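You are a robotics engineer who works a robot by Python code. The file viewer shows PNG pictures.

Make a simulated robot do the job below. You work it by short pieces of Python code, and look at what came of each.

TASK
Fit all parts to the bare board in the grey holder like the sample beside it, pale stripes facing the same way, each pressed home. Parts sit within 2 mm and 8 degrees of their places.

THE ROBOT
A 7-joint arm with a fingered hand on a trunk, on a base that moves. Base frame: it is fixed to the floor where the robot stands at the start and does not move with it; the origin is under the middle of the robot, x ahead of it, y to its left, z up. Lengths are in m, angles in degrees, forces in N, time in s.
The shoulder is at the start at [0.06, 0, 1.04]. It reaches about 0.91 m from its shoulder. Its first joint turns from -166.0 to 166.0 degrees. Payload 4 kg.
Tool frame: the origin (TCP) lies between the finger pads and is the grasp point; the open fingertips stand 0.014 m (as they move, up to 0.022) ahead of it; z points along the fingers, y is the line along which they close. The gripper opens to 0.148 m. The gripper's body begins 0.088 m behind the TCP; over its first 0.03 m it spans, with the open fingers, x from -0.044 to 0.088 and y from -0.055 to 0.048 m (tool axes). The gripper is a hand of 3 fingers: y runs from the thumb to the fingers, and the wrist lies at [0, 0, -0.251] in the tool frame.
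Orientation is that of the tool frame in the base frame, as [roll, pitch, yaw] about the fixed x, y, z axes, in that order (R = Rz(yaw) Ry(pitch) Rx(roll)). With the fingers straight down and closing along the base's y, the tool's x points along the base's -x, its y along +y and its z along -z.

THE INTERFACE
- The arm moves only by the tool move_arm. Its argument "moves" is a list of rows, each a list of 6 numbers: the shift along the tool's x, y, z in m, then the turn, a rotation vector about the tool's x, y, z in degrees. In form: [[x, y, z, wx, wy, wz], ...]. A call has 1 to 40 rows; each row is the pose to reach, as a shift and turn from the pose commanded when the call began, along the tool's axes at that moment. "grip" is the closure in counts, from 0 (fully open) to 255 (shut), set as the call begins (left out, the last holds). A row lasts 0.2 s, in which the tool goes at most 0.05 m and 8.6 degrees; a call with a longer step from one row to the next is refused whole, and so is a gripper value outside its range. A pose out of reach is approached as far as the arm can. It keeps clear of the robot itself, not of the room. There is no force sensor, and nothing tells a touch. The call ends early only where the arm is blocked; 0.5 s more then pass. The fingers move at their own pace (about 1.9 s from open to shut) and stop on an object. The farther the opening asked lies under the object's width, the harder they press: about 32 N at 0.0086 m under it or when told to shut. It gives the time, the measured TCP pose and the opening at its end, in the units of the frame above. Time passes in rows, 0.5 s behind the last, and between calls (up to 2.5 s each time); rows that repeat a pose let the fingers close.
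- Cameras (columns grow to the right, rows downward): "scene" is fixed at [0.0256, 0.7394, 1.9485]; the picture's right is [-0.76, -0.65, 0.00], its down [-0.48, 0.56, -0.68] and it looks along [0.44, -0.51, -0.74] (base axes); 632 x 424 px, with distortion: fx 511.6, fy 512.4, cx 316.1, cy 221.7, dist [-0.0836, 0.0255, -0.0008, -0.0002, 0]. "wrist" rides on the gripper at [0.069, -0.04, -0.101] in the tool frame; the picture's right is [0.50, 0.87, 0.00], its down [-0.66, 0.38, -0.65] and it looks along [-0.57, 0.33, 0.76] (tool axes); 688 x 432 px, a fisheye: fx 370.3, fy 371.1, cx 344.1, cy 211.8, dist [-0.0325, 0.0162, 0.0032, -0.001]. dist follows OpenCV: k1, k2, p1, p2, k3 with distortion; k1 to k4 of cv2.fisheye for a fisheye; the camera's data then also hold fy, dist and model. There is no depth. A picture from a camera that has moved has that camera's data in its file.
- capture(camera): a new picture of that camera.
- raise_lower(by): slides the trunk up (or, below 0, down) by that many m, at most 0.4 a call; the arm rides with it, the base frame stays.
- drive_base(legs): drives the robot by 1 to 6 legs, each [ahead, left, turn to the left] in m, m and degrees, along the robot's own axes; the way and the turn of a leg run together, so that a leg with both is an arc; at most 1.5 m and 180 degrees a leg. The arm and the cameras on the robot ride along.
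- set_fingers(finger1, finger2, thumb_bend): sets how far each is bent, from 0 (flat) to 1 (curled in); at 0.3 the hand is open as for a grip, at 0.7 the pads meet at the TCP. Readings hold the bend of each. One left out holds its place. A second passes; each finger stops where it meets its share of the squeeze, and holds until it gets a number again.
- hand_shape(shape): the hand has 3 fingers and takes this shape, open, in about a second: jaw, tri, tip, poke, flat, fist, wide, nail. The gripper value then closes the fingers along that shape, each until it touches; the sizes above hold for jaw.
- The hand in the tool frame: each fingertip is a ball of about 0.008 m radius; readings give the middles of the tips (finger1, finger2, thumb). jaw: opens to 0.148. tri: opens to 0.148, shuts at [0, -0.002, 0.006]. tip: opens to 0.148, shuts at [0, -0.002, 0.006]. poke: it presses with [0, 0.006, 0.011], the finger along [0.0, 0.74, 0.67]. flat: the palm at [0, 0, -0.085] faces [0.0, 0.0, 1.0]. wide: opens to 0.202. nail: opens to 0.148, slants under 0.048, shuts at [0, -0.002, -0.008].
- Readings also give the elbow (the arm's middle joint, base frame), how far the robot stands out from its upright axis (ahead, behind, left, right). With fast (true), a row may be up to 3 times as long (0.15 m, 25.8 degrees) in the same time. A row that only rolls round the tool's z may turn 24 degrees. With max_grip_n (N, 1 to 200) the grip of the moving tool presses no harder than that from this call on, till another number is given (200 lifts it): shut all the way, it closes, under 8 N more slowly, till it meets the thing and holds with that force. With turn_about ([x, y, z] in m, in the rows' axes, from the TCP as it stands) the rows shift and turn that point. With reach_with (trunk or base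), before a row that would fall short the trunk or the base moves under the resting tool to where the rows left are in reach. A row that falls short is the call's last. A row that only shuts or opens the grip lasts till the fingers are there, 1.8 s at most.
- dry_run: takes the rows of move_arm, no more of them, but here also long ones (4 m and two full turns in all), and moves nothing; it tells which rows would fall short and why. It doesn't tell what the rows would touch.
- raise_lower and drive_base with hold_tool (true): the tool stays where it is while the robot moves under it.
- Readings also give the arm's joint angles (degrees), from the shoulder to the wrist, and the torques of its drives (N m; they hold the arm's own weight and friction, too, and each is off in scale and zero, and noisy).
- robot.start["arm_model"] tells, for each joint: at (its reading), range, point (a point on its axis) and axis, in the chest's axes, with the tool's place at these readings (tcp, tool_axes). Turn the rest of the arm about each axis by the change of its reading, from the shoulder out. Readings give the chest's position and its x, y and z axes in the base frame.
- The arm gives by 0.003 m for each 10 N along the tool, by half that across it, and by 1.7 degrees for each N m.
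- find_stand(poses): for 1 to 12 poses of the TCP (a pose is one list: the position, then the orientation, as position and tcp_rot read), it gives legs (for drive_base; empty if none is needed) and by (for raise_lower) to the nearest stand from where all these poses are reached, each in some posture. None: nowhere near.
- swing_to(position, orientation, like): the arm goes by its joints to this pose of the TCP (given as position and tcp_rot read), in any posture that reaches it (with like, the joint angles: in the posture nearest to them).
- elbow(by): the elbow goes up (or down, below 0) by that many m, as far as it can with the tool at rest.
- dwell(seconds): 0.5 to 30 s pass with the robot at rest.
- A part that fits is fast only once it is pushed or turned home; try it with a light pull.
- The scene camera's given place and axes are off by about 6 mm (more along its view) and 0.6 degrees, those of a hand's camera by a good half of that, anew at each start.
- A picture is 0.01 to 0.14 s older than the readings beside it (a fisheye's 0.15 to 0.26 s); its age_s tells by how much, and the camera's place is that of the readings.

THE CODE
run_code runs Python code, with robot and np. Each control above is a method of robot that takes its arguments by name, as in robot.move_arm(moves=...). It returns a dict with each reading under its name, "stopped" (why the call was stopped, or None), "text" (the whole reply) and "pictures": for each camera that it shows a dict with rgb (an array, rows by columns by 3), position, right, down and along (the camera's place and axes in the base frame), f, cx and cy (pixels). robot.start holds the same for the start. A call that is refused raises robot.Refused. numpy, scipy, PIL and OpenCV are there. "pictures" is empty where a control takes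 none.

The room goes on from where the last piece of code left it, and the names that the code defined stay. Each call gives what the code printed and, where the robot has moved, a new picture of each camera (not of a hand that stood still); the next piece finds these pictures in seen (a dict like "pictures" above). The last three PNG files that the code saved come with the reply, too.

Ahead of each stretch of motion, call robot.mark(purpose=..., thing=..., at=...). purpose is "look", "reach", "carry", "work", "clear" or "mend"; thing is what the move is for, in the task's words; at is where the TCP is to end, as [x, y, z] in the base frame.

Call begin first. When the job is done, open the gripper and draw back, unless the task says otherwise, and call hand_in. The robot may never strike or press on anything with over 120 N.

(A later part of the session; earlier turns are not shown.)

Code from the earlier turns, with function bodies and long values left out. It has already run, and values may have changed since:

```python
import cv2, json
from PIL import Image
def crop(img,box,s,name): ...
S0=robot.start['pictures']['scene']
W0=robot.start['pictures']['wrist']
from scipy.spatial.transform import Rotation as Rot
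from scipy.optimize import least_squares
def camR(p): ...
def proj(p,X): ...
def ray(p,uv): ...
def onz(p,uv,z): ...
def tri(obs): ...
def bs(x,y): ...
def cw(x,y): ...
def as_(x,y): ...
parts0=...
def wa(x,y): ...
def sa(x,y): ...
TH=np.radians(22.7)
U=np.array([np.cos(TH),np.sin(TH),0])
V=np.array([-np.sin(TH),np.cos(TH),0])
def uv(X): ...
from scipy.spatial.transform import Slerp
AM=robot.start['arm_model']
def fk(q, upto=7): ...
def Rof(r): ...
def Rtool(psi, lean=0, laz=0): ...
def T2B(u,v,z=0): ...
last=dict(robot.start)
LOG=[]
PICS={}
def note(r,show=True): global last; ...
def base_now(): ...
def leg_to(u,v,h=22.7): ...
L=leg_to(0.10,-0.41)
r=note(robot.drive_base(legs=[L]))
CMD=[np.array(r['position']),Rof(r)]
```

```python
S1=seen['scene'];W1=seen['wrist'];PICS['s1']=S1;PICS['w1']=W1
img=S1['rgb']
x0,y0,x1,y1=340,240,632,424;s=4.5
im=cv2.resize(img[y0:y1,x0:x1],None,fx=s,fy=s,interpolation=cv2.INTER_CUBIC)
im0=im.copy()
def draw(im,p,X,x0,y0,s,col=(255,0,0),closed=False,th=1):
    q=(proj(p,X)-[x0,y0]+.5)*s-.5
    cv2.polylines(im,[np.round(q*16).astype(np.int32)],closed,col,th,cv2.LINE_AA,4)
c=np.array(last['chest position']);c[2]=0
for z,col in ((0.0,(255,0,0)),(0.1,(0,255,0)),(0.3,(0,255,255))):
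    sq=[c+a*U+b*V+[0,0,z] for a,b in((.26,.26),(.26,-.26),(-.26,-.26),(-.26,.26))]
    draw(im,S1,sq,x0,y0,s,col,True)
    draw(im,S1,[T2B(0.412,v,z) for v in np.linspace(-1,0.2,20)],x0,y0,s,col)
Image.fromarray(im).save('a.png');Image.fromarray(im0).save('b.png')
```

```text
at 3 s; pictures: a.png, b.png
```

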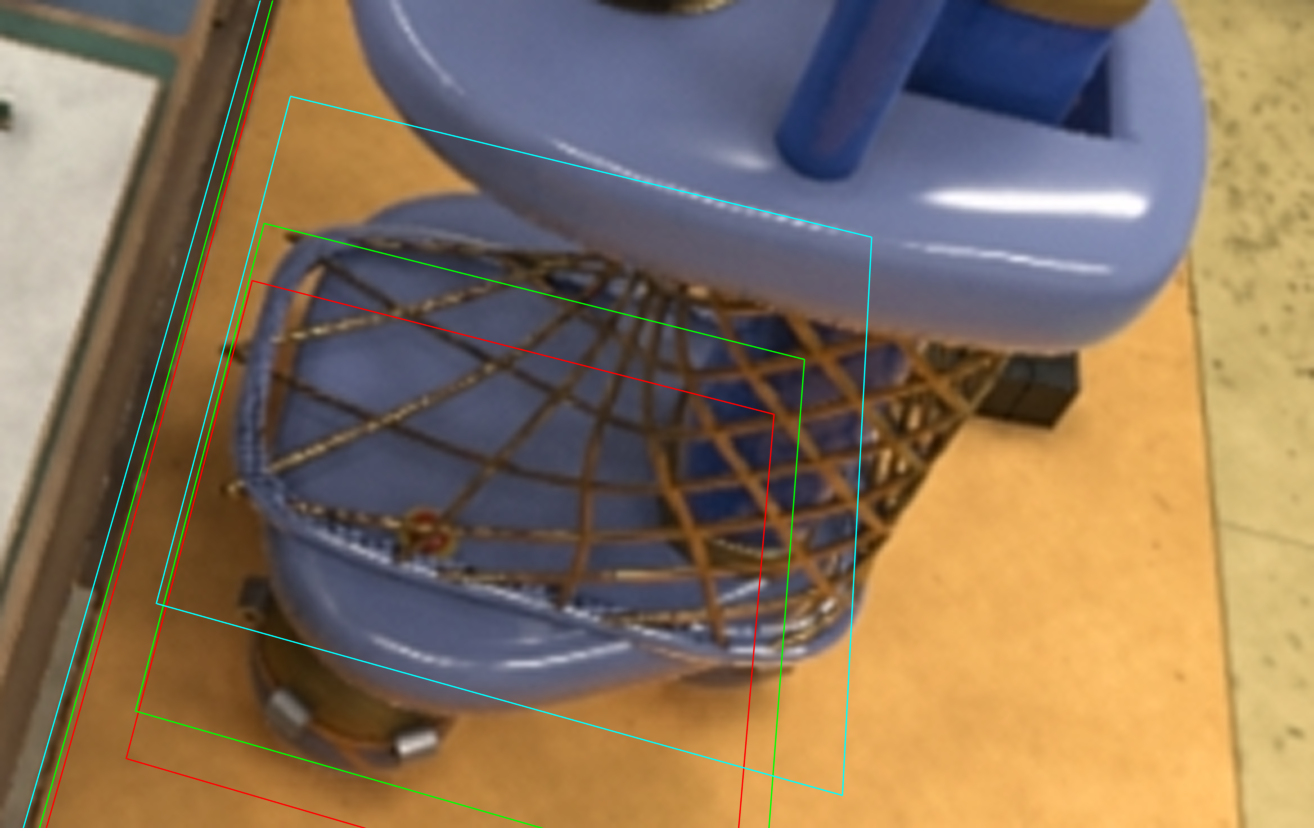

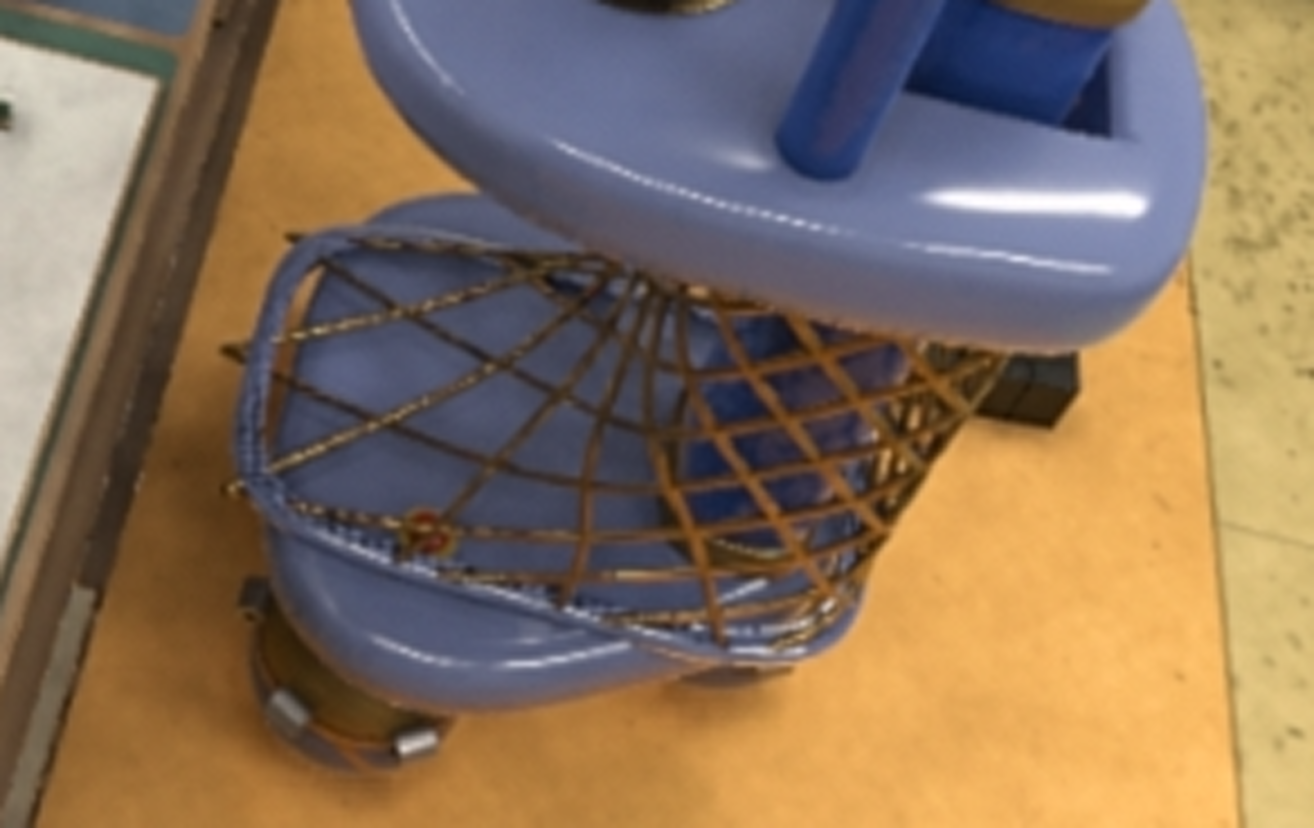

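```python
def sb(x,y): return np.array([340+(x+.5)/4.5-.5,240+(y+.5)/4.5-.5])
cu=uv(np.array(last['chest position']))[0]
for n,p,zs in (('spike',sb(220,350),(0.25,0.35,0.45)),('spike2',sb(223,488),(0.25,0.35,0.45)),('rail',sb(234,420),(0.25,0.35,0.45)),('wheel',sb(240,600),(0.05,0.1)),('plat',np.array([418,236]),(0.78,0.85)),('plat',np.array([421,224]),(0.78,0.85)),('plat',np.array([425,216]),(0.78,0.85))):
    print(n,[(uv(onz(S1,p,z))[0]-[cu[0],cu[1],0]).round(3) for z in zs])
# check of the wrist camera vs. tool
def cam_in_tool(p,r):
    R=Rof(r); return R.T@(p['position']-np.array(r['position'])), R.T@camR(p)
print(cam_in_tool(W0,robot.start));print(cam_in_tool(W1,last))
crop(W1['rgb'],(30,80,230,260),6,'a.png')
crop(W1['rgb'],(340,110,540,310),6,'b.png')
```

```text
spike [array([ 0.264, -0.009,  0.25 ]), array([0.261, 0.055, 0.35 ]), array([0.257, 0.119, 0.45 ])]
spike2 [array([0.233, 0.119, 0.25 ]), array([0.231, 0.176, 0.35 ]), array([0.23 , 0.233, 0.45 ])]
rail [array([0.238, 0.054, 0.25 ]), array([0.236, 0.115, 0.35 ]), array([0.234, 0.175, 0.45 ])]
wheel [array([0.197, 0.11 , 0.05 ]), array([0.198, 0.136, 0.1  ])]
plat [array([0.223, 0.024, 0.78 ]), array([0.222, 0.087, 0.85 ])]
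plat [array([ 0.223, -0.028,  0.78 ]), array([0.222, 0.039, 0.85 ])]
plat [array([ 0.216, -0.066,  0.78 ]), array([0.216, 0.003, 0.85 ])]
(array([ 0.0693, -0.0403, -0.1007]), array([[ 0.4979, -0.6583, -0.5645],
       [ 0.8672,  0.3764,  0.3261],
       [-0.0022, -0.652 ,  0.7583]]))
(array([ 0.0689, -0.0381, -0.0999]), array([[ 0.501 , -0.6552, -0.5654],
       [ 0.8655,  0.3792,  0.3274],
       [ 0.    , -0.6534,  0.7571]]))
at 3 s; pictures: a.png, b.png
```

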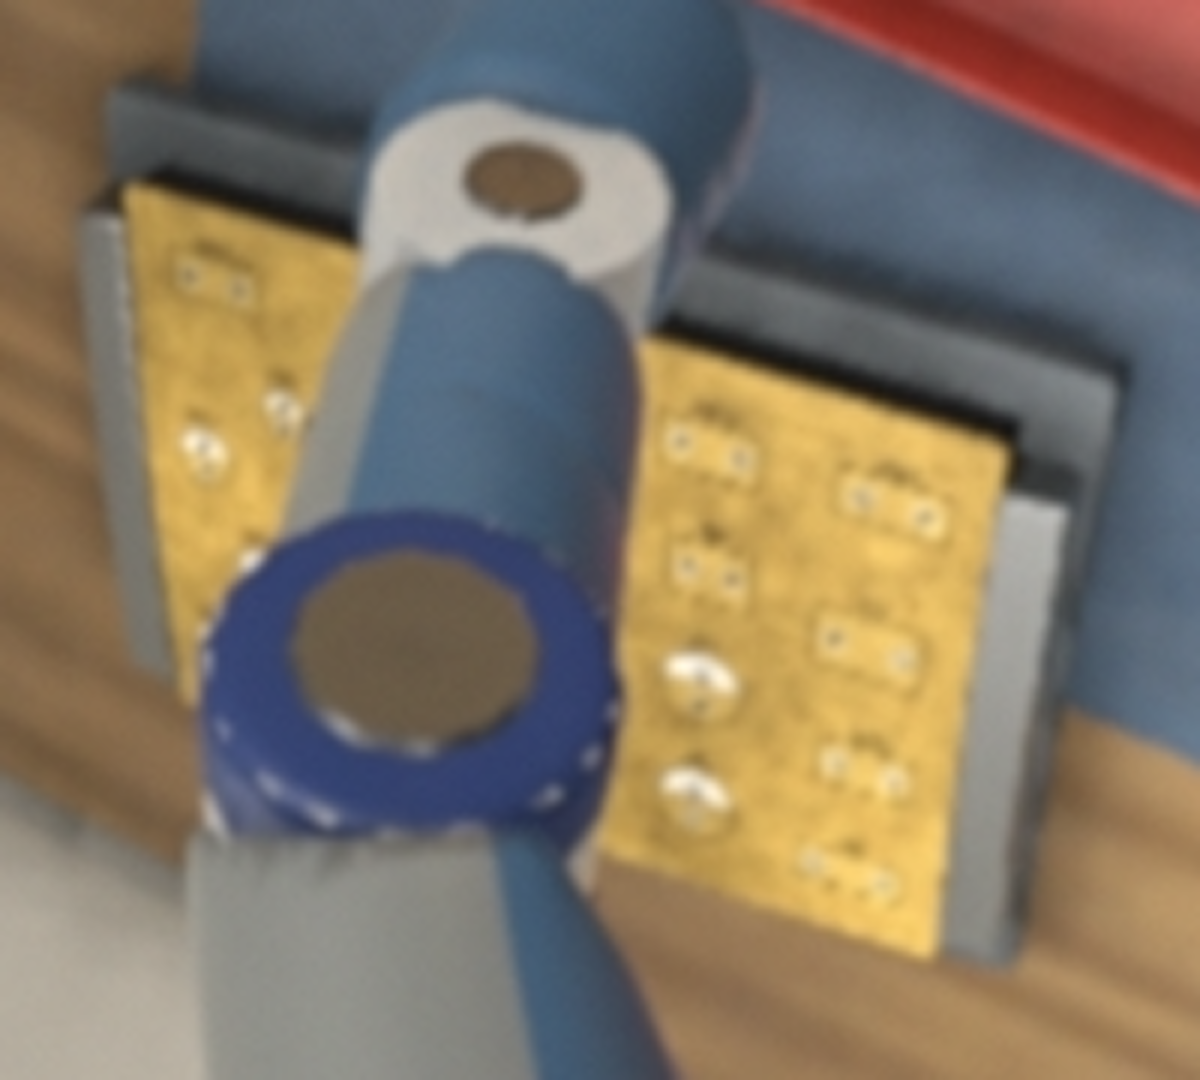

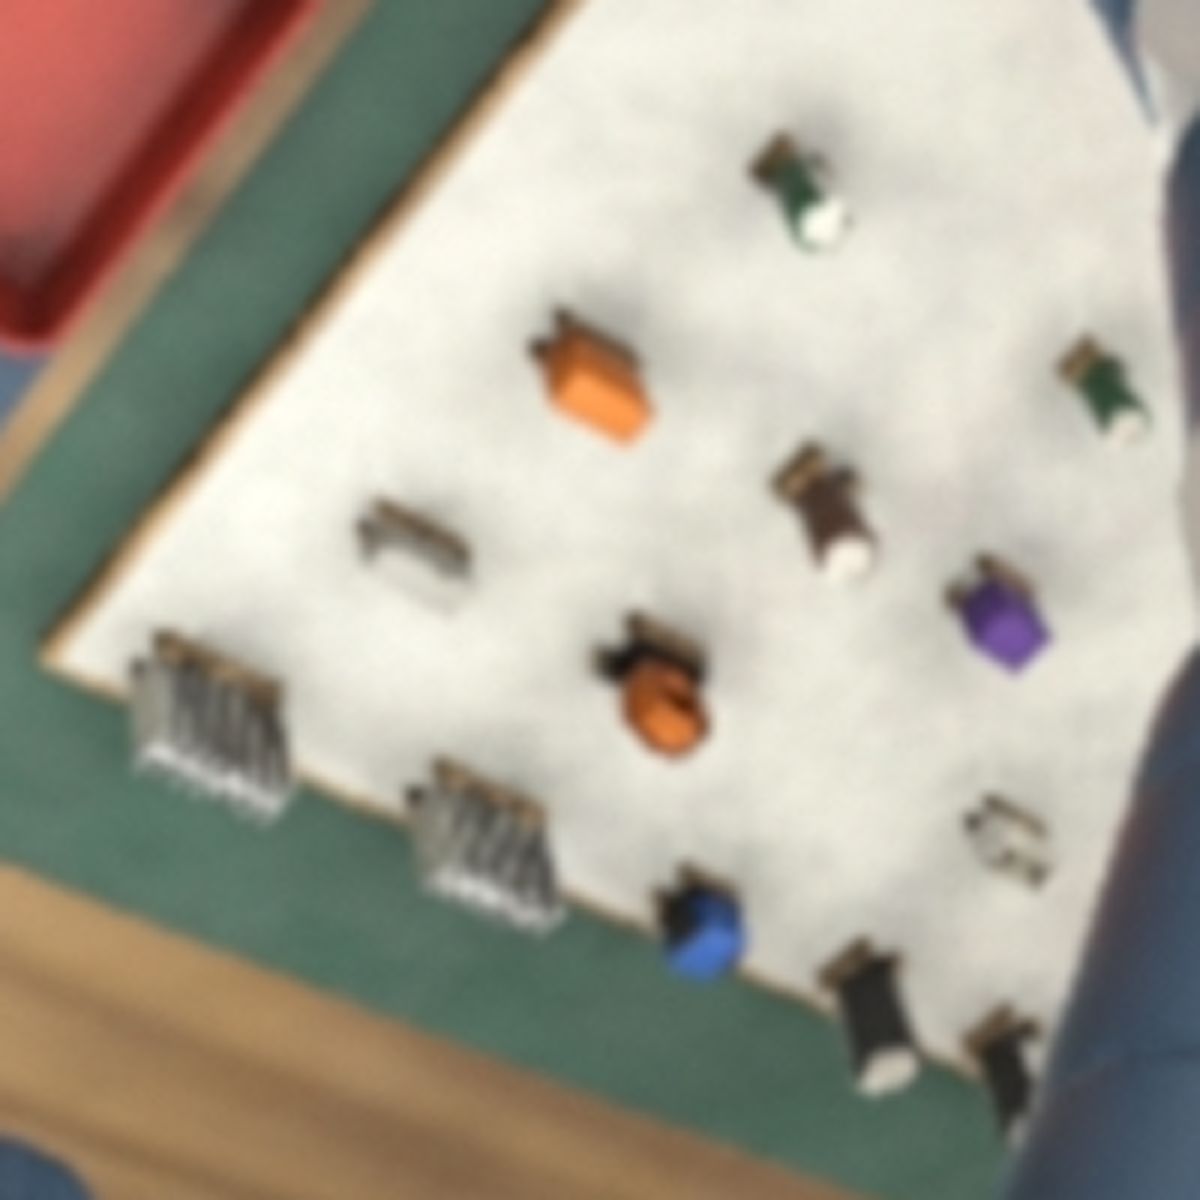

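```python
def rot_between(Ra,Rb,long_way=False):
    return Rot.from_matrix(Ra.T@Rb).as_rotvec()
def rows_from(poses):
    p0,R0=CMD
    return [[float(x) for x in np.r_[R0.T@(p-p0),np.degrees(Rot.from_matrix(R0.T@R).as_rotvec())]] for p,R in poses]
def dense_path(wps,blend=0.04,n=40):
    # wps: list of (pos, R); dense polyline with rounded corners
    P=[np.array(w[0],float) for w in wps]; Rs=Rot.from_matrix([w[1] for w in wps]); sl=Slerp(np.arange(len(P)),Rs)
    def at(s):
        i=min(int(s),len(P)-2); return P[i]+(s-i)*(P[i+1]-P[i])
    S=np.linspace(0,len(P)-1,(len(P)-1)*n+1); X=np.array([at(s) for s in S])
    for i in range(1,len(P)-1):
        b=blend[i-1] if np.ndim(blend) else blend
        la=np.linalg.norm(P[i]-P[i-1]);lb=np.linalg.norm(P[i+1]-P[i])
        if la<1e-6 or lb<1e-6 or b<=0: continue
        fa=min(0.5,b/la);fb=min(0.5,b/lb); A=at(i-fa);B=at(i+fb)
        m=(S>i-fa)&(S<i+fb); t=np.where(S[m]<i,0.5*(S[m]-(i-fa))/fa,0.5+0.5*(S[m]-i)/fb)[:,None]
        X[m]=(1-t)**2*A+2*t*(1-t)*P[i]+t*t*B
    return X,sl(S)
def sample_path(X,Rs,step=0.042,ang=7.8,first=0.4,lastf=0.3):
    dp=np.linalg.norm(np.diff(X,axis=0),axis=1); da=np.degrees((Rs[:-1].inv()*Rs[1:]).magnitude())
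    c=np.r_[0,np.cumsum(np.maximum(np.maximum(dp/step,da/ang),1e-9))]; T=c[-1]
    n=1
    while True:
        i=np.arange(n); w=np.minimum(1,np.minimum(first+0.35*i,lastf+0.3*(n-1-i)))
        if w.sum()>=T: break
        n+=1
    cs=np.cumsum(w)/w.sum()*T; cs[-1]=T
    sl=Slerp(c,Rs); out=[]
    for s in cs:
        s=min(s,T); out.append((np.array([np.interp(s,c,X[:,k]) for k in range(3)]),sl(s).as_matrix()))
    return out
def plan(wps,blend=0.04,**k):
    return sample_path(*dense_path([tuple(CMD)]+list(wps),blend),**k)
def run(poses,show=True,**k):
    global CMD
    r=None
    for i in range(0,len(poses),40):
        ch=poses[i:i+40]
        r=note(robot.move_arm(moves=rows_from(ch),**k),show)
        if r['stopped']:
            print('STOPPED',r['text']); CMD=[np.array(r['position']),Rof(r)]; return r
        CMD=[ch[-1][0].copy(),ch[-1][1].copy()]
    return r
def dry(poses): 
    r=robot.dry_run(moves=rows_from(poses[:40])); print(len(poses),r['text'])
def fl(p): return [float(round(x,4)) for x in p]
c=robot.capture(camera='wrist');print({k:v for k,v in c.items() if k not in('pictures',)}); print({k:v for k,v in c['pictures']['wrist'].items() if k!='rgb'}); print(W1['position'])
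P=T2B(0.47,-0.87,0.975)
ps=plan([(P,Rtool(-10))]);dry(ps)
```

```text
{'stopped': None, 'text': 'taken', 'taken': ''}
{'position': array([ 0.5588, -0.2565,  1.1993]), 'right': array([-0.7983,  0.6023,  0.    ]), 'down': array([0.456 , 0.6043, 0.6534]), 'along': array([ 0.3934,  0.5216, -0.7571]), 'f': 370.3, 'cx': 344.1, 'cy': 211.8, 'fy': 371.1, 'dist': array([-0.0325,  0.0162,  0.0032, -0.001 ]), 'model': 'fisheye', 'age_s': 0.177}
[ 0.5588 -0.2565  1.1993]
14 every row is in reach
fingertips at the last pose, as now bent (base frame): [[0.706, -0.567, 0.97], [0.846, -0.591, 0.97], [0.755, -0.7, 0.97]]
at 3 s; pictures: scene, wrist
```

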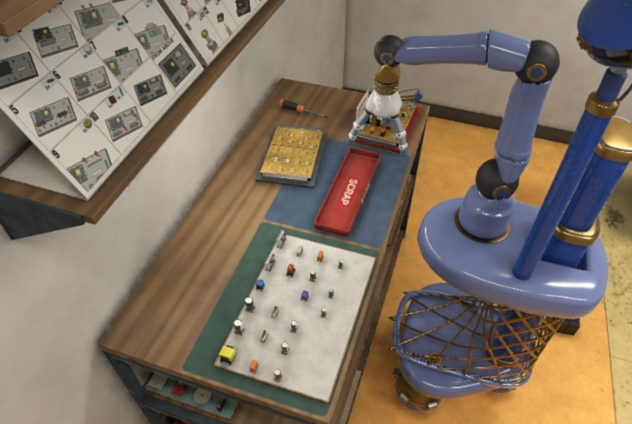

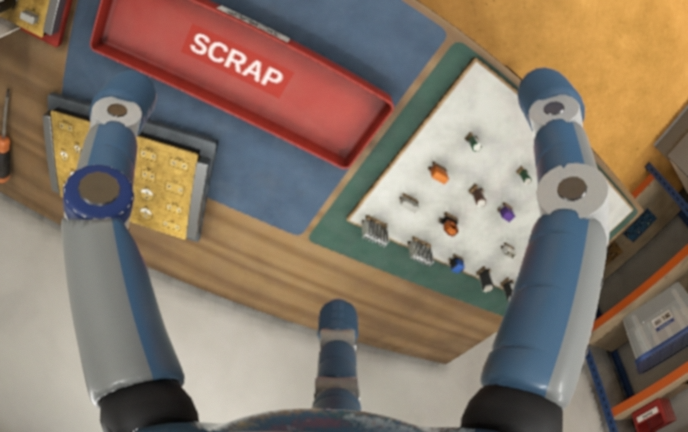

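```python
def tcp_fk(r):
    p,R,_=fk(r['joint angles']); A=np.array(r['chest axes']).T
    return np.array(r['chest position'])+A@p, A@R
CMD=list(tcp_fk(last)); CMD[1]=Rtool(22.95)
ps=plan([(P,Rtool(-10))])
robot.mark(purpose='look',thing='the sample board',at=fl(P))
r=run(ps)
print(P,tcp_fk(r)[0]); print(r['stands out'],r['pictures'].keys())
w=robot.capture(camera='wrist')['pictures']['wrist'];PICS['samp1']=w
print(cam_in_tool(w,r)); pf,Rf=tcp_fk(r); print(Rf.T@(w['position']-pf),Rf.T@camR(w))
def grab(n=6,cam='wrist'):
    ws=[robot.capture(camera=cam)['pictures'][cam] for _ in range(n)]
    w=dict(ws[-1]); w['rgb']=np.clip(np.mean([x['rgb'].astype(np.float32) for x in ws],0)+.5,0,255).astype(np.uint8); w['read']=dict(LOG[-1]); return w
w=grab();PICS['samp1']=w
Image.fromarray(cv2.resize(w['rgb'][0:330,130:560][::-1,::-1],None,fx=3.5,fy=3.5,interpolation=cv2.INTER_CUBIC)).save('a.png')
```

```text
t 6.1 pos [0.7687, -0.6216, 0.9745] rot [-179.9, -0.2, 170.4] gap 0.1478 stopped None 
  q [35.3, 41.9, -37.4, 69.9, 24.5, 76.1, -128.7] base [0.2495, -0.337, 22.8] chest [0.2524, -0.3391, 1.0399]
[ 0.7693 -0.6212  0.975 ] [ 0.7678 -0.6206  0.9743]
[0.456, 0.323, 0.335, 0.541] dict_keys([])
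(array([ 0.0698, -0.0407, -0.1009]), array([[ 0.4983, -0.655 , -0.5679],
       [ 0.8669,  0.3775,  0.3254],
       [ 0.0012, -0.6546,  0.7561]]))
[ 0.0688 -0.0415 -0.1011] [[ 0.4986 -0.6545 -0.5683]
 [ 0.8668  0.3779  0.3253]
 [ 0.0019 -0.6548  0.7559]]
at 6 s; pictures: scene, wrist, a.png
```

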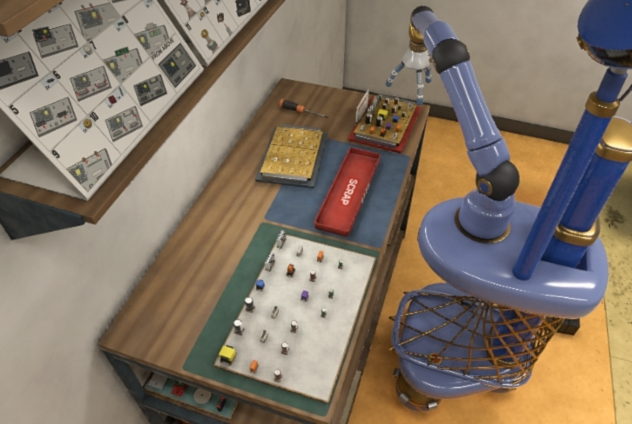

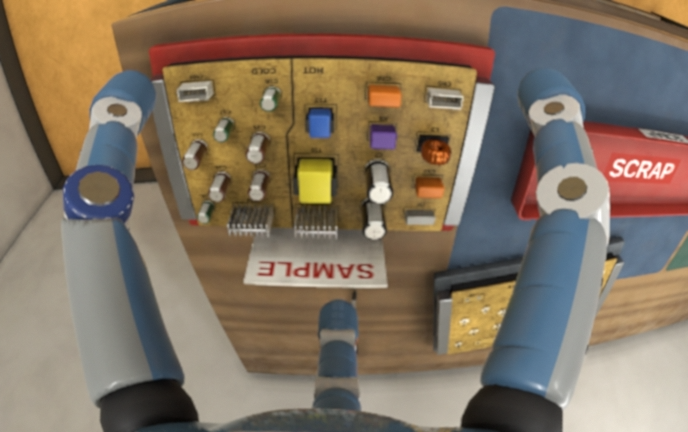

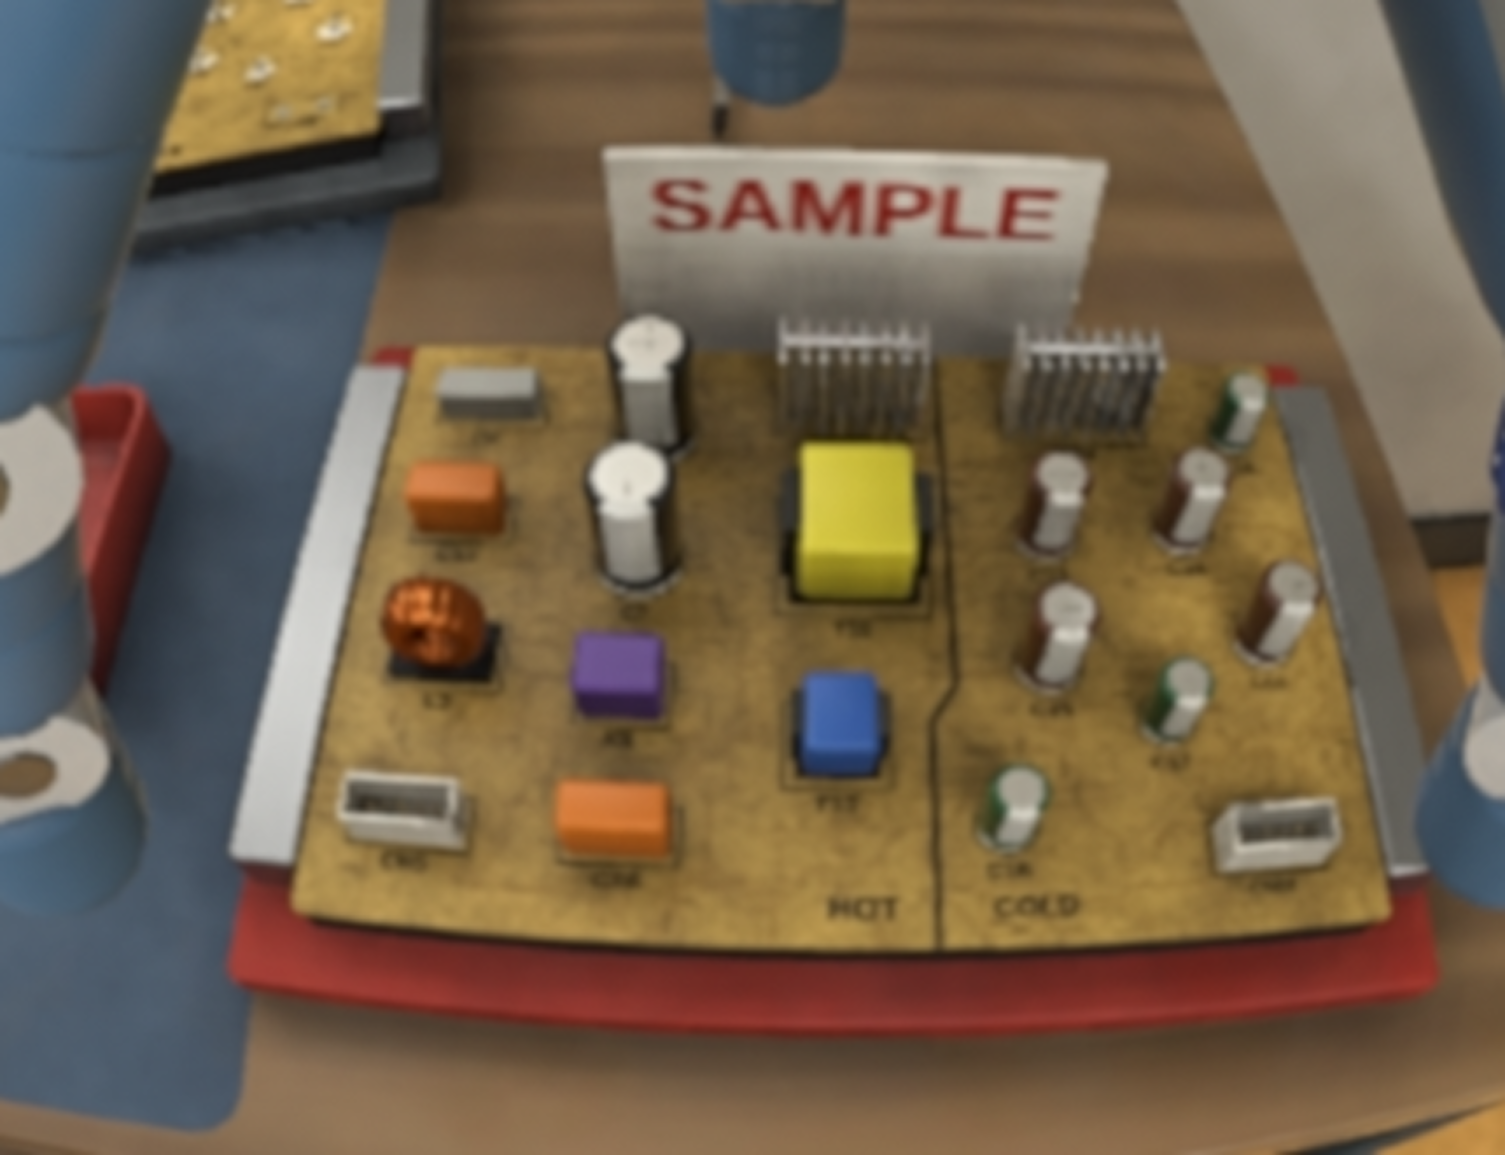

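```python
P=T2B(0.728,-0.603,0.97)
ps=plan([(T2B(0.58,-0.72,0.985),Rtool(-5)),(P,Rtool(0))],blend=0.1);dry(ps)
robot.mark(purpose='look',thing='the bare board',at=fl(P))
r=run(ps)
w=grab(8);PICS['bare1']=w
print(P,tcp_fk(r)[0]);print(cam_in_tool(w,r)); pf,Rf=tcp_fk(r); print(Rf.T@(w['position']-pf),Rf.T@camR(w))
def show(w,box,s,name,flip=True):
    x0,y0,x1,y1=box; im=cv2.resize(w['rgb'][y0:y1,x0:x1],None,fx=s,fy=s,interpolation=cv2.INTER_CUBIC)
    Image.fromarray(im[::-1,::-1] if flip else im).save(name)
show(w,(150,20,540,280),4,'a.png')
```

```text
11 every row is in reach
fingertips at the last pose, as now bent (base frame): [[0.833, -0.235, 0.964], [0.975, -0.235, 0.964], [0.904, -0.358, 0.964]]
t 8.9 pos [0.9014, -0.2763, 0.9707] rot [-180.0, 0.0, -180.0] gap 0.1478 stopped None 
  q [5.1, 50.4, -32.0, 52.7, 24.3, 82.3, -97.3] base [0.2495, -0.337, 22.8] chest [0.2525, -0.3392, 1.0399]
[ 0.9043 -0.2754  0.97  ] [ 0.9037 -0.2754  0.9698]
(array([ 0.0659, -0.0394, -0.0997]), array([[ 0.5007, -0.6551, -0.5659],
       [ 0.8656,  0.379 ,  0.327 ],
       [ 0.0003, -0.6535,  0.7569]]))
[ 0.0682 -0.0404 -0.1006] [[ 0.5011 -0.6551 -0.5655]
 [ 0.8654  0.379   0.3276]
 [-0.0003 -0.6535  0.7569]]
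at 9 s; pictures: scene, wrist, a.png
```

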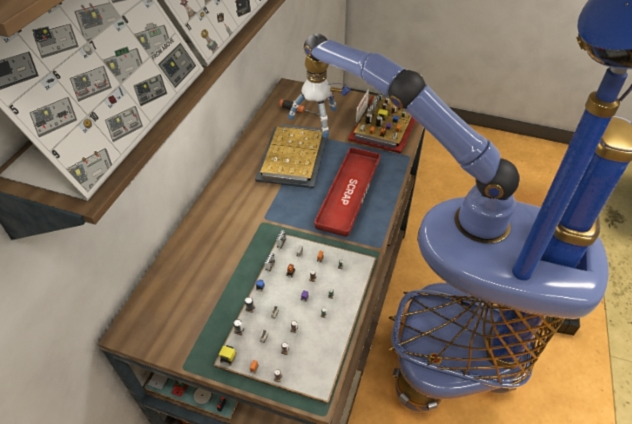

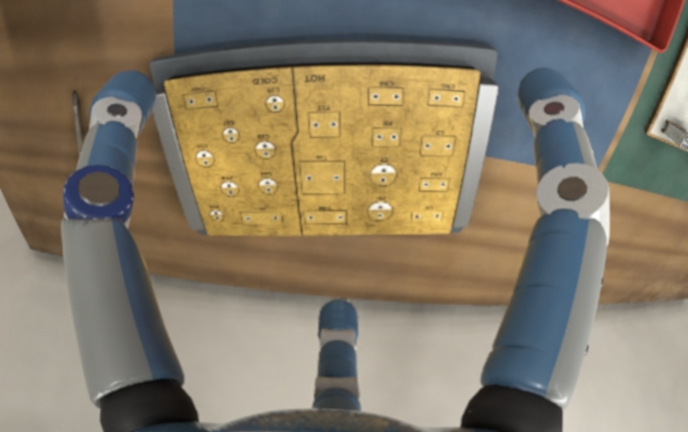

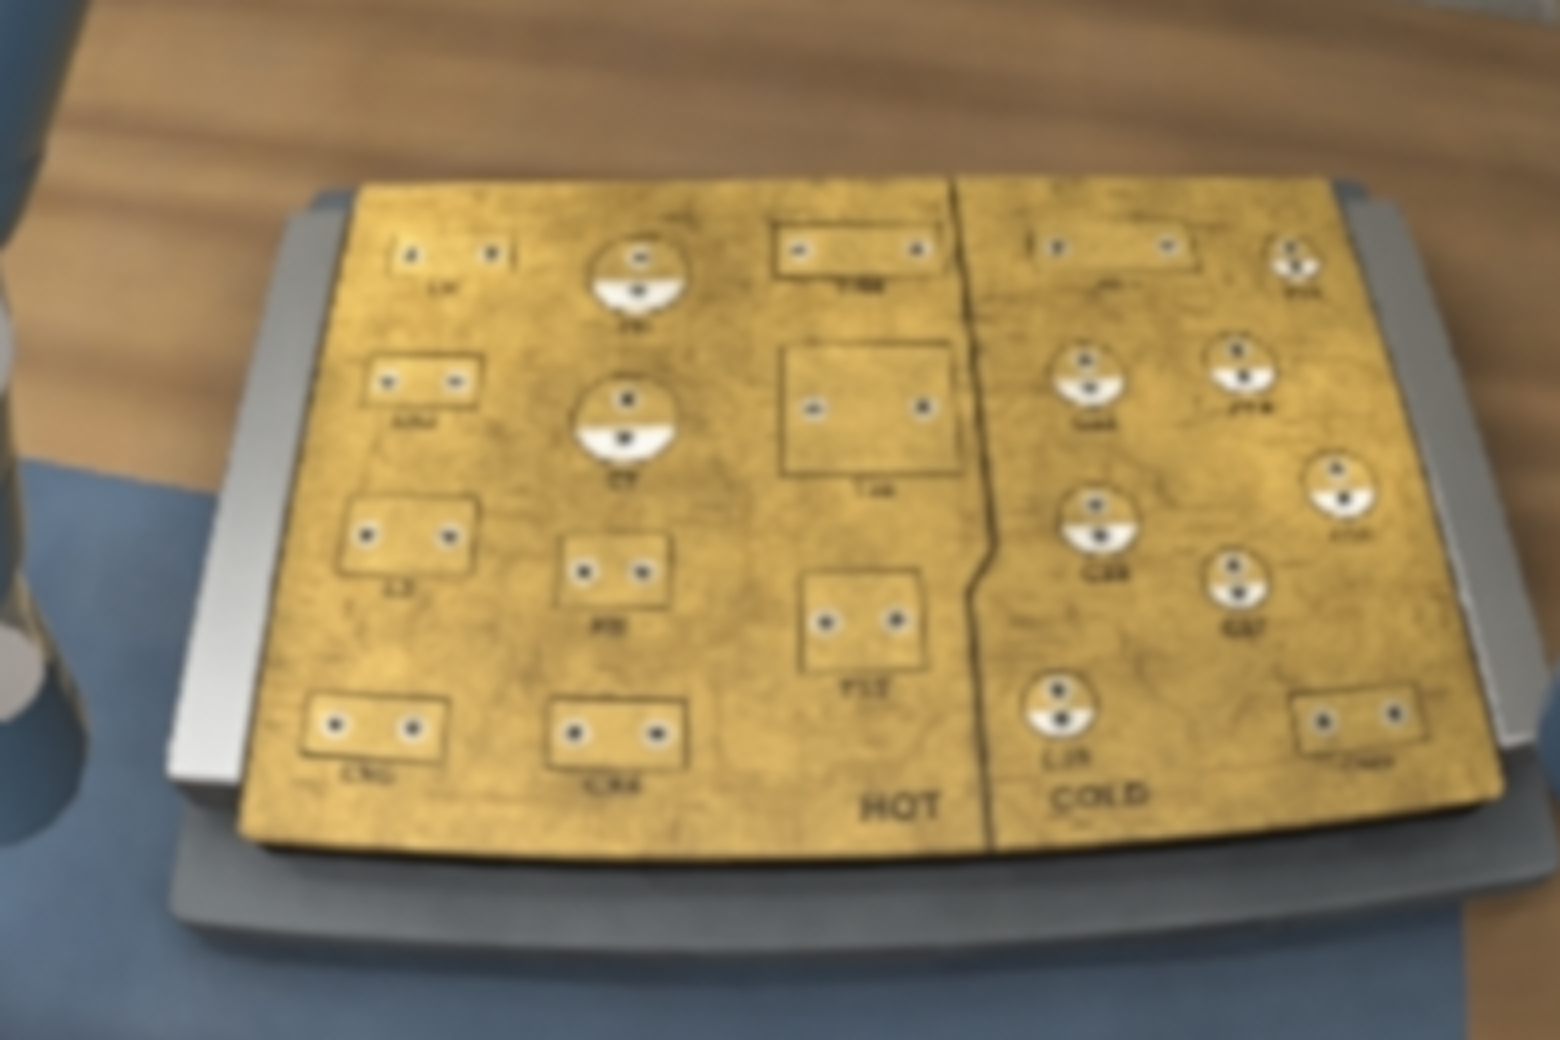

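```python
from scipy import ndimage as ndi
def unflip(box,s,x,y):
    x0,y0,x1,y1=box; Wd=(x1-x0)*s;Ht=(y1-y0)*s
    return np.array([x0+(Wd-1-x+.5)/s-.5,y0+(Ht-1-y+.5)/s-.5])
H0={'F':((410,254),(491,252)),'K_far':((640,257),(638,290)),'HS_a':((797,249),(916,248)),'HS_b':((1057,246),(1166,244)),'G_far':((1291,247),(1296,266)),
'OR_far':((387,382),(455,381)),'K_near':((627,399),(624,438)),'YEL':((813,408),(923,405)),'B_a':((1085,359),(1089,387)),'B_b':((1237,349),(1243,376)),
'IND':((366,535),(449,537)),'PUR':((583,571),(642,572)),'BLUE':((826,622),(896,619)),'B_c':((1096,504),(1100,535)),'B_d':((1336,468),(1343,498)),'G_mid':((1233,565),(1239,592)),
'CN1':((335,724),(412,727)),'OR_near':((574,733),(657,733)),'G_near':((1058,690),(1061,718)),'CN2':((1323,721),(1394,713))}
def refine_dark(w,p,rad=1.6,sig=0.8):
    g=w['rgb'].astype(np.float32); g=g[...,0]*0.6+g[...,1]*0.4
    x,y=int(round(p[0])),int(round(p[1])); R=8
    if x<R or y<R or x>=g.shape[1]-R or y>=g.shape[0]-R: return None,0
    pa=g[y-R:y+R+1,x-R:x+R+1]
    L=ndi.gaussian_laplace(pa,sig+0.3); s=8
    Lu=cv2.resize(L,None,fx=s,fy=s,interpolation=cv2.INTER_CUBIC)
    yy,xx=np.mgrid[:Lu.shape[0],:Lu.shape[1]]; X=(xx+.5)/s-.5+x-R;Y=(yy+.5)/s-.5+y-R
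    Lm=np.where(np.hypot(X-p[0],Y-p[1])<rad,Lu,-1e9); i=np.unravel_index(Lm.argmax(),Lm.shape)
    m=(np.hypot(X-X[i],Y-Y[i])<2.2); wt=np.clip(Lu-0.5*Lu[i],0,None)*m
    if wt.sum()<=0: return None,0
    return np.array([(wt*X).sum(),(wt*Y).sum()])/wt.sum(),Lu[i]
wb=PICS['bare1']; HB={}
for k,pp in H0.items():
    for j,p in enumerate(pp):
        q=unflip((150,20,540,280),4,*p); HB[k,j]=refine_dark(wb,q)[0]
def w1a(x,y): return np.array([30+(x+.5)/6-.5,80+(y+.5)/6-.5])
o1={('CN1',0):(925,517),('CN1',1):(862,497),('OR_near',0):(742,458),('OR_near',1):(680,440),('PUR',0):(731,580),('PUR',1):(687,566),('IND',0):(903,658),('IND',1):(835,638),('OR_far',0):(893,780),('OR_far',1):(833,763),('F',0):(881,884),('F',1):(812,863),('CN2',0):(238,289),('CN2',1):(188,274),('B_d',1):(205,449)}
HW1={}
for k,p in o1.items():
    q=refine_dark(W1,w1a(*p))[0];HW1[k]=q
    print(k,*tri([(wb,HB[k]),(W1,q)]))
```

```text
('CN1', 0) [ 0.8874 -0.1834  0.8058] [array([0.5, 0.9]), array([-0.1, -0.6])]
('CN1', 1) [ 0.8959 -0.1967  0.8053] [array([0.7, 1.2]), array([-0.2, -0.8])]
('OR_near', 0) [ 0.9123 -0.2248  0.8053] [array([0.4, 0.7]), array([-0.1, -0.4])]
('OR_near', 1) [ 0.921  -0.2379  0.8042] [array([0.7, 1. ]), array([-0.2, -0.7])]
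('PUR', 0) [ 0.9435 -0.2061  0.8049] [array([0.4, 0.6]), array([-0.1, -0.4])]
('PUR', 1) [ 0.95   -0.2162  0.8041] [array([0.4, 0.7]), array([-0.1, -0.4])]
('IND', 0) [ 0.9284 -0.1568  0.799 ] [array([0.7, 1.4]), array([-0.1, -0.9])]
('IND', 1) [ 0.9354 -0.1769  0.8049] [array([0.3, 0.6]), array([-0. , -0.4])]
('OR_far', 0) [ 0.9616 -0.1372  0.8054] [array([1.1, 2.8]), array([-0.1, -1.9])]
('OR_far', 1) [ 0.9698 -0.1512  0.805 ] [array([0.9, 2.3]), array([-0.1, -1.5])]
('F', 0) [ 0.9933 -0.1195  0.805 ] [array([0.2, 0.6]), array([-0. , -0.4])]
('F', 1) [ 1.0001 -0.1407  0.8129] [array([0.6, 1.8]), array([-0. , -1.2])]
('CN2', 0) [ 0.9845 -0.3539  0.8062] [array([1. , 0.6]), array([-0.4, -0.4])]
('CN2', 1) [ 0.9923 -0.3675  0.807 ] [array([0.9, 0.4]), array([-0.4, -0.4])]
('B_d', 1) [ 1.0379 -0.3406  0.8067] [array([1. , 0.8]), array([-0.4, -0.6])]
at 9 s; pictures: none, as the robot has not moved
```

```python
def tile(items,name,cols=4,R=14,s=10):
    T=[]
    for lab,w,p in items:
        p=np.asarray(p,float)
        M=np.array([[s,0,-s*(p[0]-R)],[0,s,-s*(p[1]-R)]],float)
        im=cv2.warpAffine(w['rgb'],M,(2*R*s,2*R*s),flags=cv2.INTER_CUBIC)
        c=R*s; cv2.drawMarker(im,(c,c),(255,0,255),cv2.MARKER_CROSS,14,1); cv2.putText(im,str(lab),(3,14),0,0.5,(0,255,0),1)
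        T.append(im)
    while len(T)%cols: T.append(np.zeros_like(T[0]))
    Image.fromarray(np.vstack([np.hstack(T[i:i+cols]) for i in range(0,len(T),cols)])).save(name)
ws=PICS['samp1']
bb=lambda x,y:unflip((150,20,540,280),4,x,y)
sm=lambda x,y:unflip((130,0,560,330),3.5,x,y)
def w1b(x,y): return np.array([340+(x+.5)/6-.5,110+(y+.5)/6-.5])
OBS={ 'b_nr':{'bare1':bb(1503,795),'w1':w1a(124,185),'w0':wa(168,680),'samp1':sm(379,130),'s0':as_(498,372)},
 'b_nl':{'bare1':bb(238,835),'w1':w1a(1010,446),'s0':as_(425,650)},
 'b_fl':{'bare1':bb(358,185),'w1':w1a(935,960),'s0':as_(122,612)},
 'b_fr':{'bare1':bb(1330,178),'samp1':np.array([448,353.]),'s0':as_(222,342)},
 's_nl':{'samp1':sm(293,910),'s0':as_(950,440),'w1':np.array([44,8.])},
 's_fl':{'samp1':sm(415,346),'s0':as_(685,378),'w1':np.array([38,33.])},
 'm_fr':{'w0':cw(78,528),'w1':w1b(45,655),'bare1':np.array([646,133.]),'s0':bs(470,122)},
 'm_nr':{'w0':np.array([245,81.]),'w1':np.array([476,57.]),'s0':bs(930,238)},
 'sd_tip':{'w0':wa(45,638),'w1':np.array([8,89.]),'samp1':sm(719,134),'bare1':np.array([76,91.]),'s0':as_(528,285)},
}
tile([(k+' '+v,PICS[v],p) for k,o in OBS.items() for v,p in o.items()],'a.png',cols=7,R=10,s=10)
```

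```text
at 9 s; pictures: a.png
```

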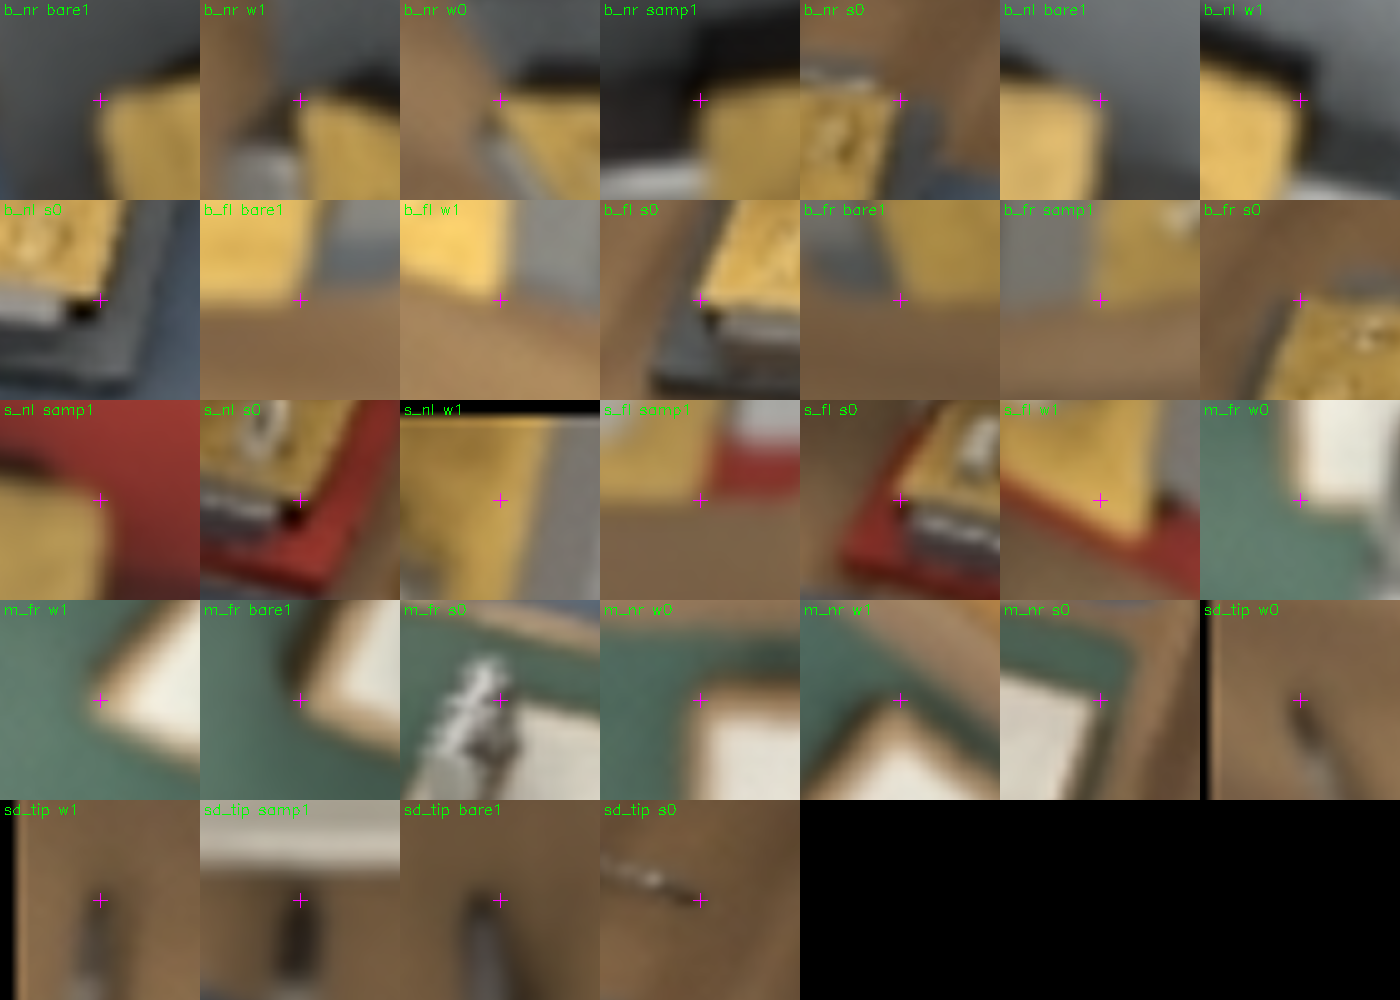

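```python
def adj(k,v,dx,dy): OBS[k][v]=OBS[k][v]+[dx,dy]
adj('b_nr','samp1',-0.3,-1.2);adj('b_nr','bare1',-.2,.3);adj('b_nr','w0',-.3,-.2);adj('b_nr','w1',-.2,.3);adj('b_nl','w1',0,-1);adj('b_nl','bare1',.4,0)
adj('b_fl','bare1',0,.3);adj('b_fr','bare1',.2,.5);adj('b_fr','samp1',-1.2,.7);adj('s_fl','w1',4.2,4.5);del OBS['s_nl']['w1'];adj('s_nl','samp1',1,0)
adj('m_fr','w1',1.3,.2);adj('m_fr','bare1',3.5,-.5);del OBS['m_fr']['s0'];adj('m_nr','w0',1.2,1.2);adj('m_nr','w1',-.3,3.5);adj('m_nr','s0',-.7,.2)
adj('sd_tip','bare1',-1.8,-.5);adj('sd_tip','w1',-.3,-.5)
for k in HB:
    OBS[k]={'bare1':HB[k]}
    if k in HW1 and k[0] not in('OR_far','F','B_d') and k!=('IND',0): OBS[k]['w1']=HW1[k]
CAL={'wrist':np.zeros(6),'scene':np.zeros(6)}
def corr(p,d=None,e=None):
    if d is None: d=CAL['wrist' if p['model']=='fisheye' else 'scene']
    if e is not None: d=d+e
    R=camR(p); U_,_,Vt=np.linalg.svd(R); R=U_@Vt
    q=dict(p); q['position']=p['position']+R@d[:3]; R2=R@Rot.from_rotvec(d[3:]).as_matrix()
    q['right'],q['down'],q['along']=R2.T; return q
def ba0(OBS):
    keys=[k for k in OBS if len(OBS[k])>1]
    X0=np.array([tri([(corr(PICS[v]),p) for v,p in OBS[k].items()])[0] for k in keys])
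    def res(x):
        C={v:corr(PICS[v],x[:6] if PICS[v]['model']=='fisheye' else x[6:12]) for v in PICS}
        X=x[13:].reshape(-1,3); out=[x[:3]/0.003,x[3:6]/0.006,x[6:9]/0.006,x[9:12]/0.01]
        for i,k in enumerate(keys):
            for v,p in OBS[k].items(): out.append((proj(C[v],X[i])[0]-p)/(0.3 if isinstance(k,tuple) else 0.6))
            if isinstance(k,tuple) or k.startswith('b_'): out.append([(X[i,2]-x[12])/0.0003])
        return np.concatenate(out)
    s=least_squares(res,np.r_[CAL['wrist'],CAL['scene'],0.806,X0.ravel()],loss='soft_l1',x_scale=0.001)
    cov=np.linalg.inv(s.jac.T@s.jac); print('cal',s.x[:13],'\nsd',np.sqrt(np.diag(cov))[:13],'rms',np.sqrt(np.mean(s.fun**2)))
    CAL['wrist']=s.x[:6];CAL['scene']=s.x[6:12]
    X=s.x[13:].reshape(-1,3)
    for i,k in enumerate(keys): print(k,X[i],{v:tuple(np.round(proj(corr(PICS[v]),X[i])[0]-p,1)) for v,p in OBS[k].items()}.__repr__().replace('np.float64',''))
    return s.x[12],dict(zip(keys,X))
ZB,LM=ba0(OBS)
```

```text
cal [ 0.0035 -0.001  -0.0004  0.0059  0.0003 -0.0031 -0.0004  0.0025 -0.0046 -0.0021 -0.0063 -0.0042  0.8046] 
sd [0.0012 0.0024 0.0026 0.0021 0.0012 0.0012 0.0054 0.0055 0.0061 0.0034 0.0034 0.0046 0.0032] rms 0.5925018866305115
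b_nr [ 0.9828 -0.3961  0.8045] {'bare1': ((-0.3), (0.0)), 'w1': ((0.1), (-0.7)), 'w0': ((0.0), (0.2)), 'samp1': ((0.8), (1.1)), 's0': ((0.0), (-0.2))}
b_nl [ 0.8523 -0.181   0.8046] {'bare1': ((-0.0), (-0.3)), 'w1': ((-0.1), (1.4)), 's0': ((-0.0), (-0.0))}
b_fl [ 0.9992 -0.0923  0.8047] {'bare1': ((-0.4), (-0.4)), 'w1': ((0.3), (0.5)), 's0': ((-0.1), (0.4))}
b_fr [ 1.1298 -0.308   0.8046] {'bare1': ((0.2), (-0.1)), 'samp1': ((-0.3), (-0.0)), 's0': ((-0.0), (-0.2))}
s_nl [ 0.7338 -0.5215  0.805 ] {'samp1': ((-0.0), (0.1)), 's0': ((1.2), (0.3))}
s_fl [ 0.8959 -0.4651  0.8039] {'samp1': ((0.1), (-0.2)), 's0': ((-0.5), (-0.3)), 'w1': ((-0.1), (-0.0))}
m_fr [0.7725 0.0433 0.7848] {'w0': ((-0.0), (-0.4)), 'w1': ((-0.1), (0.9)), 'bare1': ((-0.0), (-0.2))}
m_nr [ 0.5015 -0.0669  0.7825] {'w0': ((0.0), (0.1)), 'w1': ((0.0), (-0.1)), 's0': ((0.1), (0.1))}
sd_tip [ 1.0475 -0.5009  0.7789] {'w0': ((-0.2), (-0.0)), 'w1': ((-0.1), (-0.2)), 'samp1': ((0.5), (-1.3)), 'bare1': ((-0.3), (0.7)), 's0': ((-0.1), (0.0))}
('IND', 1) [ 0.9305 -0.1765  0.8046] {'bare1': ((-0.0), (-0.1)), 'w1': ((-0.0), (0.2))}
('PUR', 0) [ 0.9387 -0.2055  0.8046] {'bare1': ((-0.0), (-0.1)), 'w1': ((0.0), (0.1))}
('PUR', 1) [ 0.9448 -0.2158  0.8046] {'bare1': ((0.0), (-0.1)), 'w1': ((-0.2), (0.2))}
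('CN1', 0) [ 0.883  -0.1828  0.8047] {'bare1': ((-0.1), (0.0)), 'w1': ((0.2), (-0.1))}
('CN1', 1) [ 0.8913 -0.1964  0.8046] {'bare1': ((0.1), (0.1)), 'w1': ((-0.1), (-0.4))}
('OR_near', 0) [ 0.9079 -0.2241  0.8046] {'bare1': ((-0.1), (-0.1)), 'w1': ((0.1), (0.1))}
('OR_near', 1) [ 0.9162 -0.2376  0.8046] {'bare1': ((0.1), (0.0)), 'w1': ((-0.3), (-0.1))}
('CN2', 0) [ 0.9813 -0.3532  0.8046] {'bare1': ((0.0), (0.1)), 'w1': ((0.0), (-0.2))}
('CN2', 1) [ 0.9897 -0.367   0.8047] {'bare1': ((-0.0), (0.1)), 'w1': ((0.2), (-0.2))}
at 9 s; pictures: none, as the robot has not moved
```

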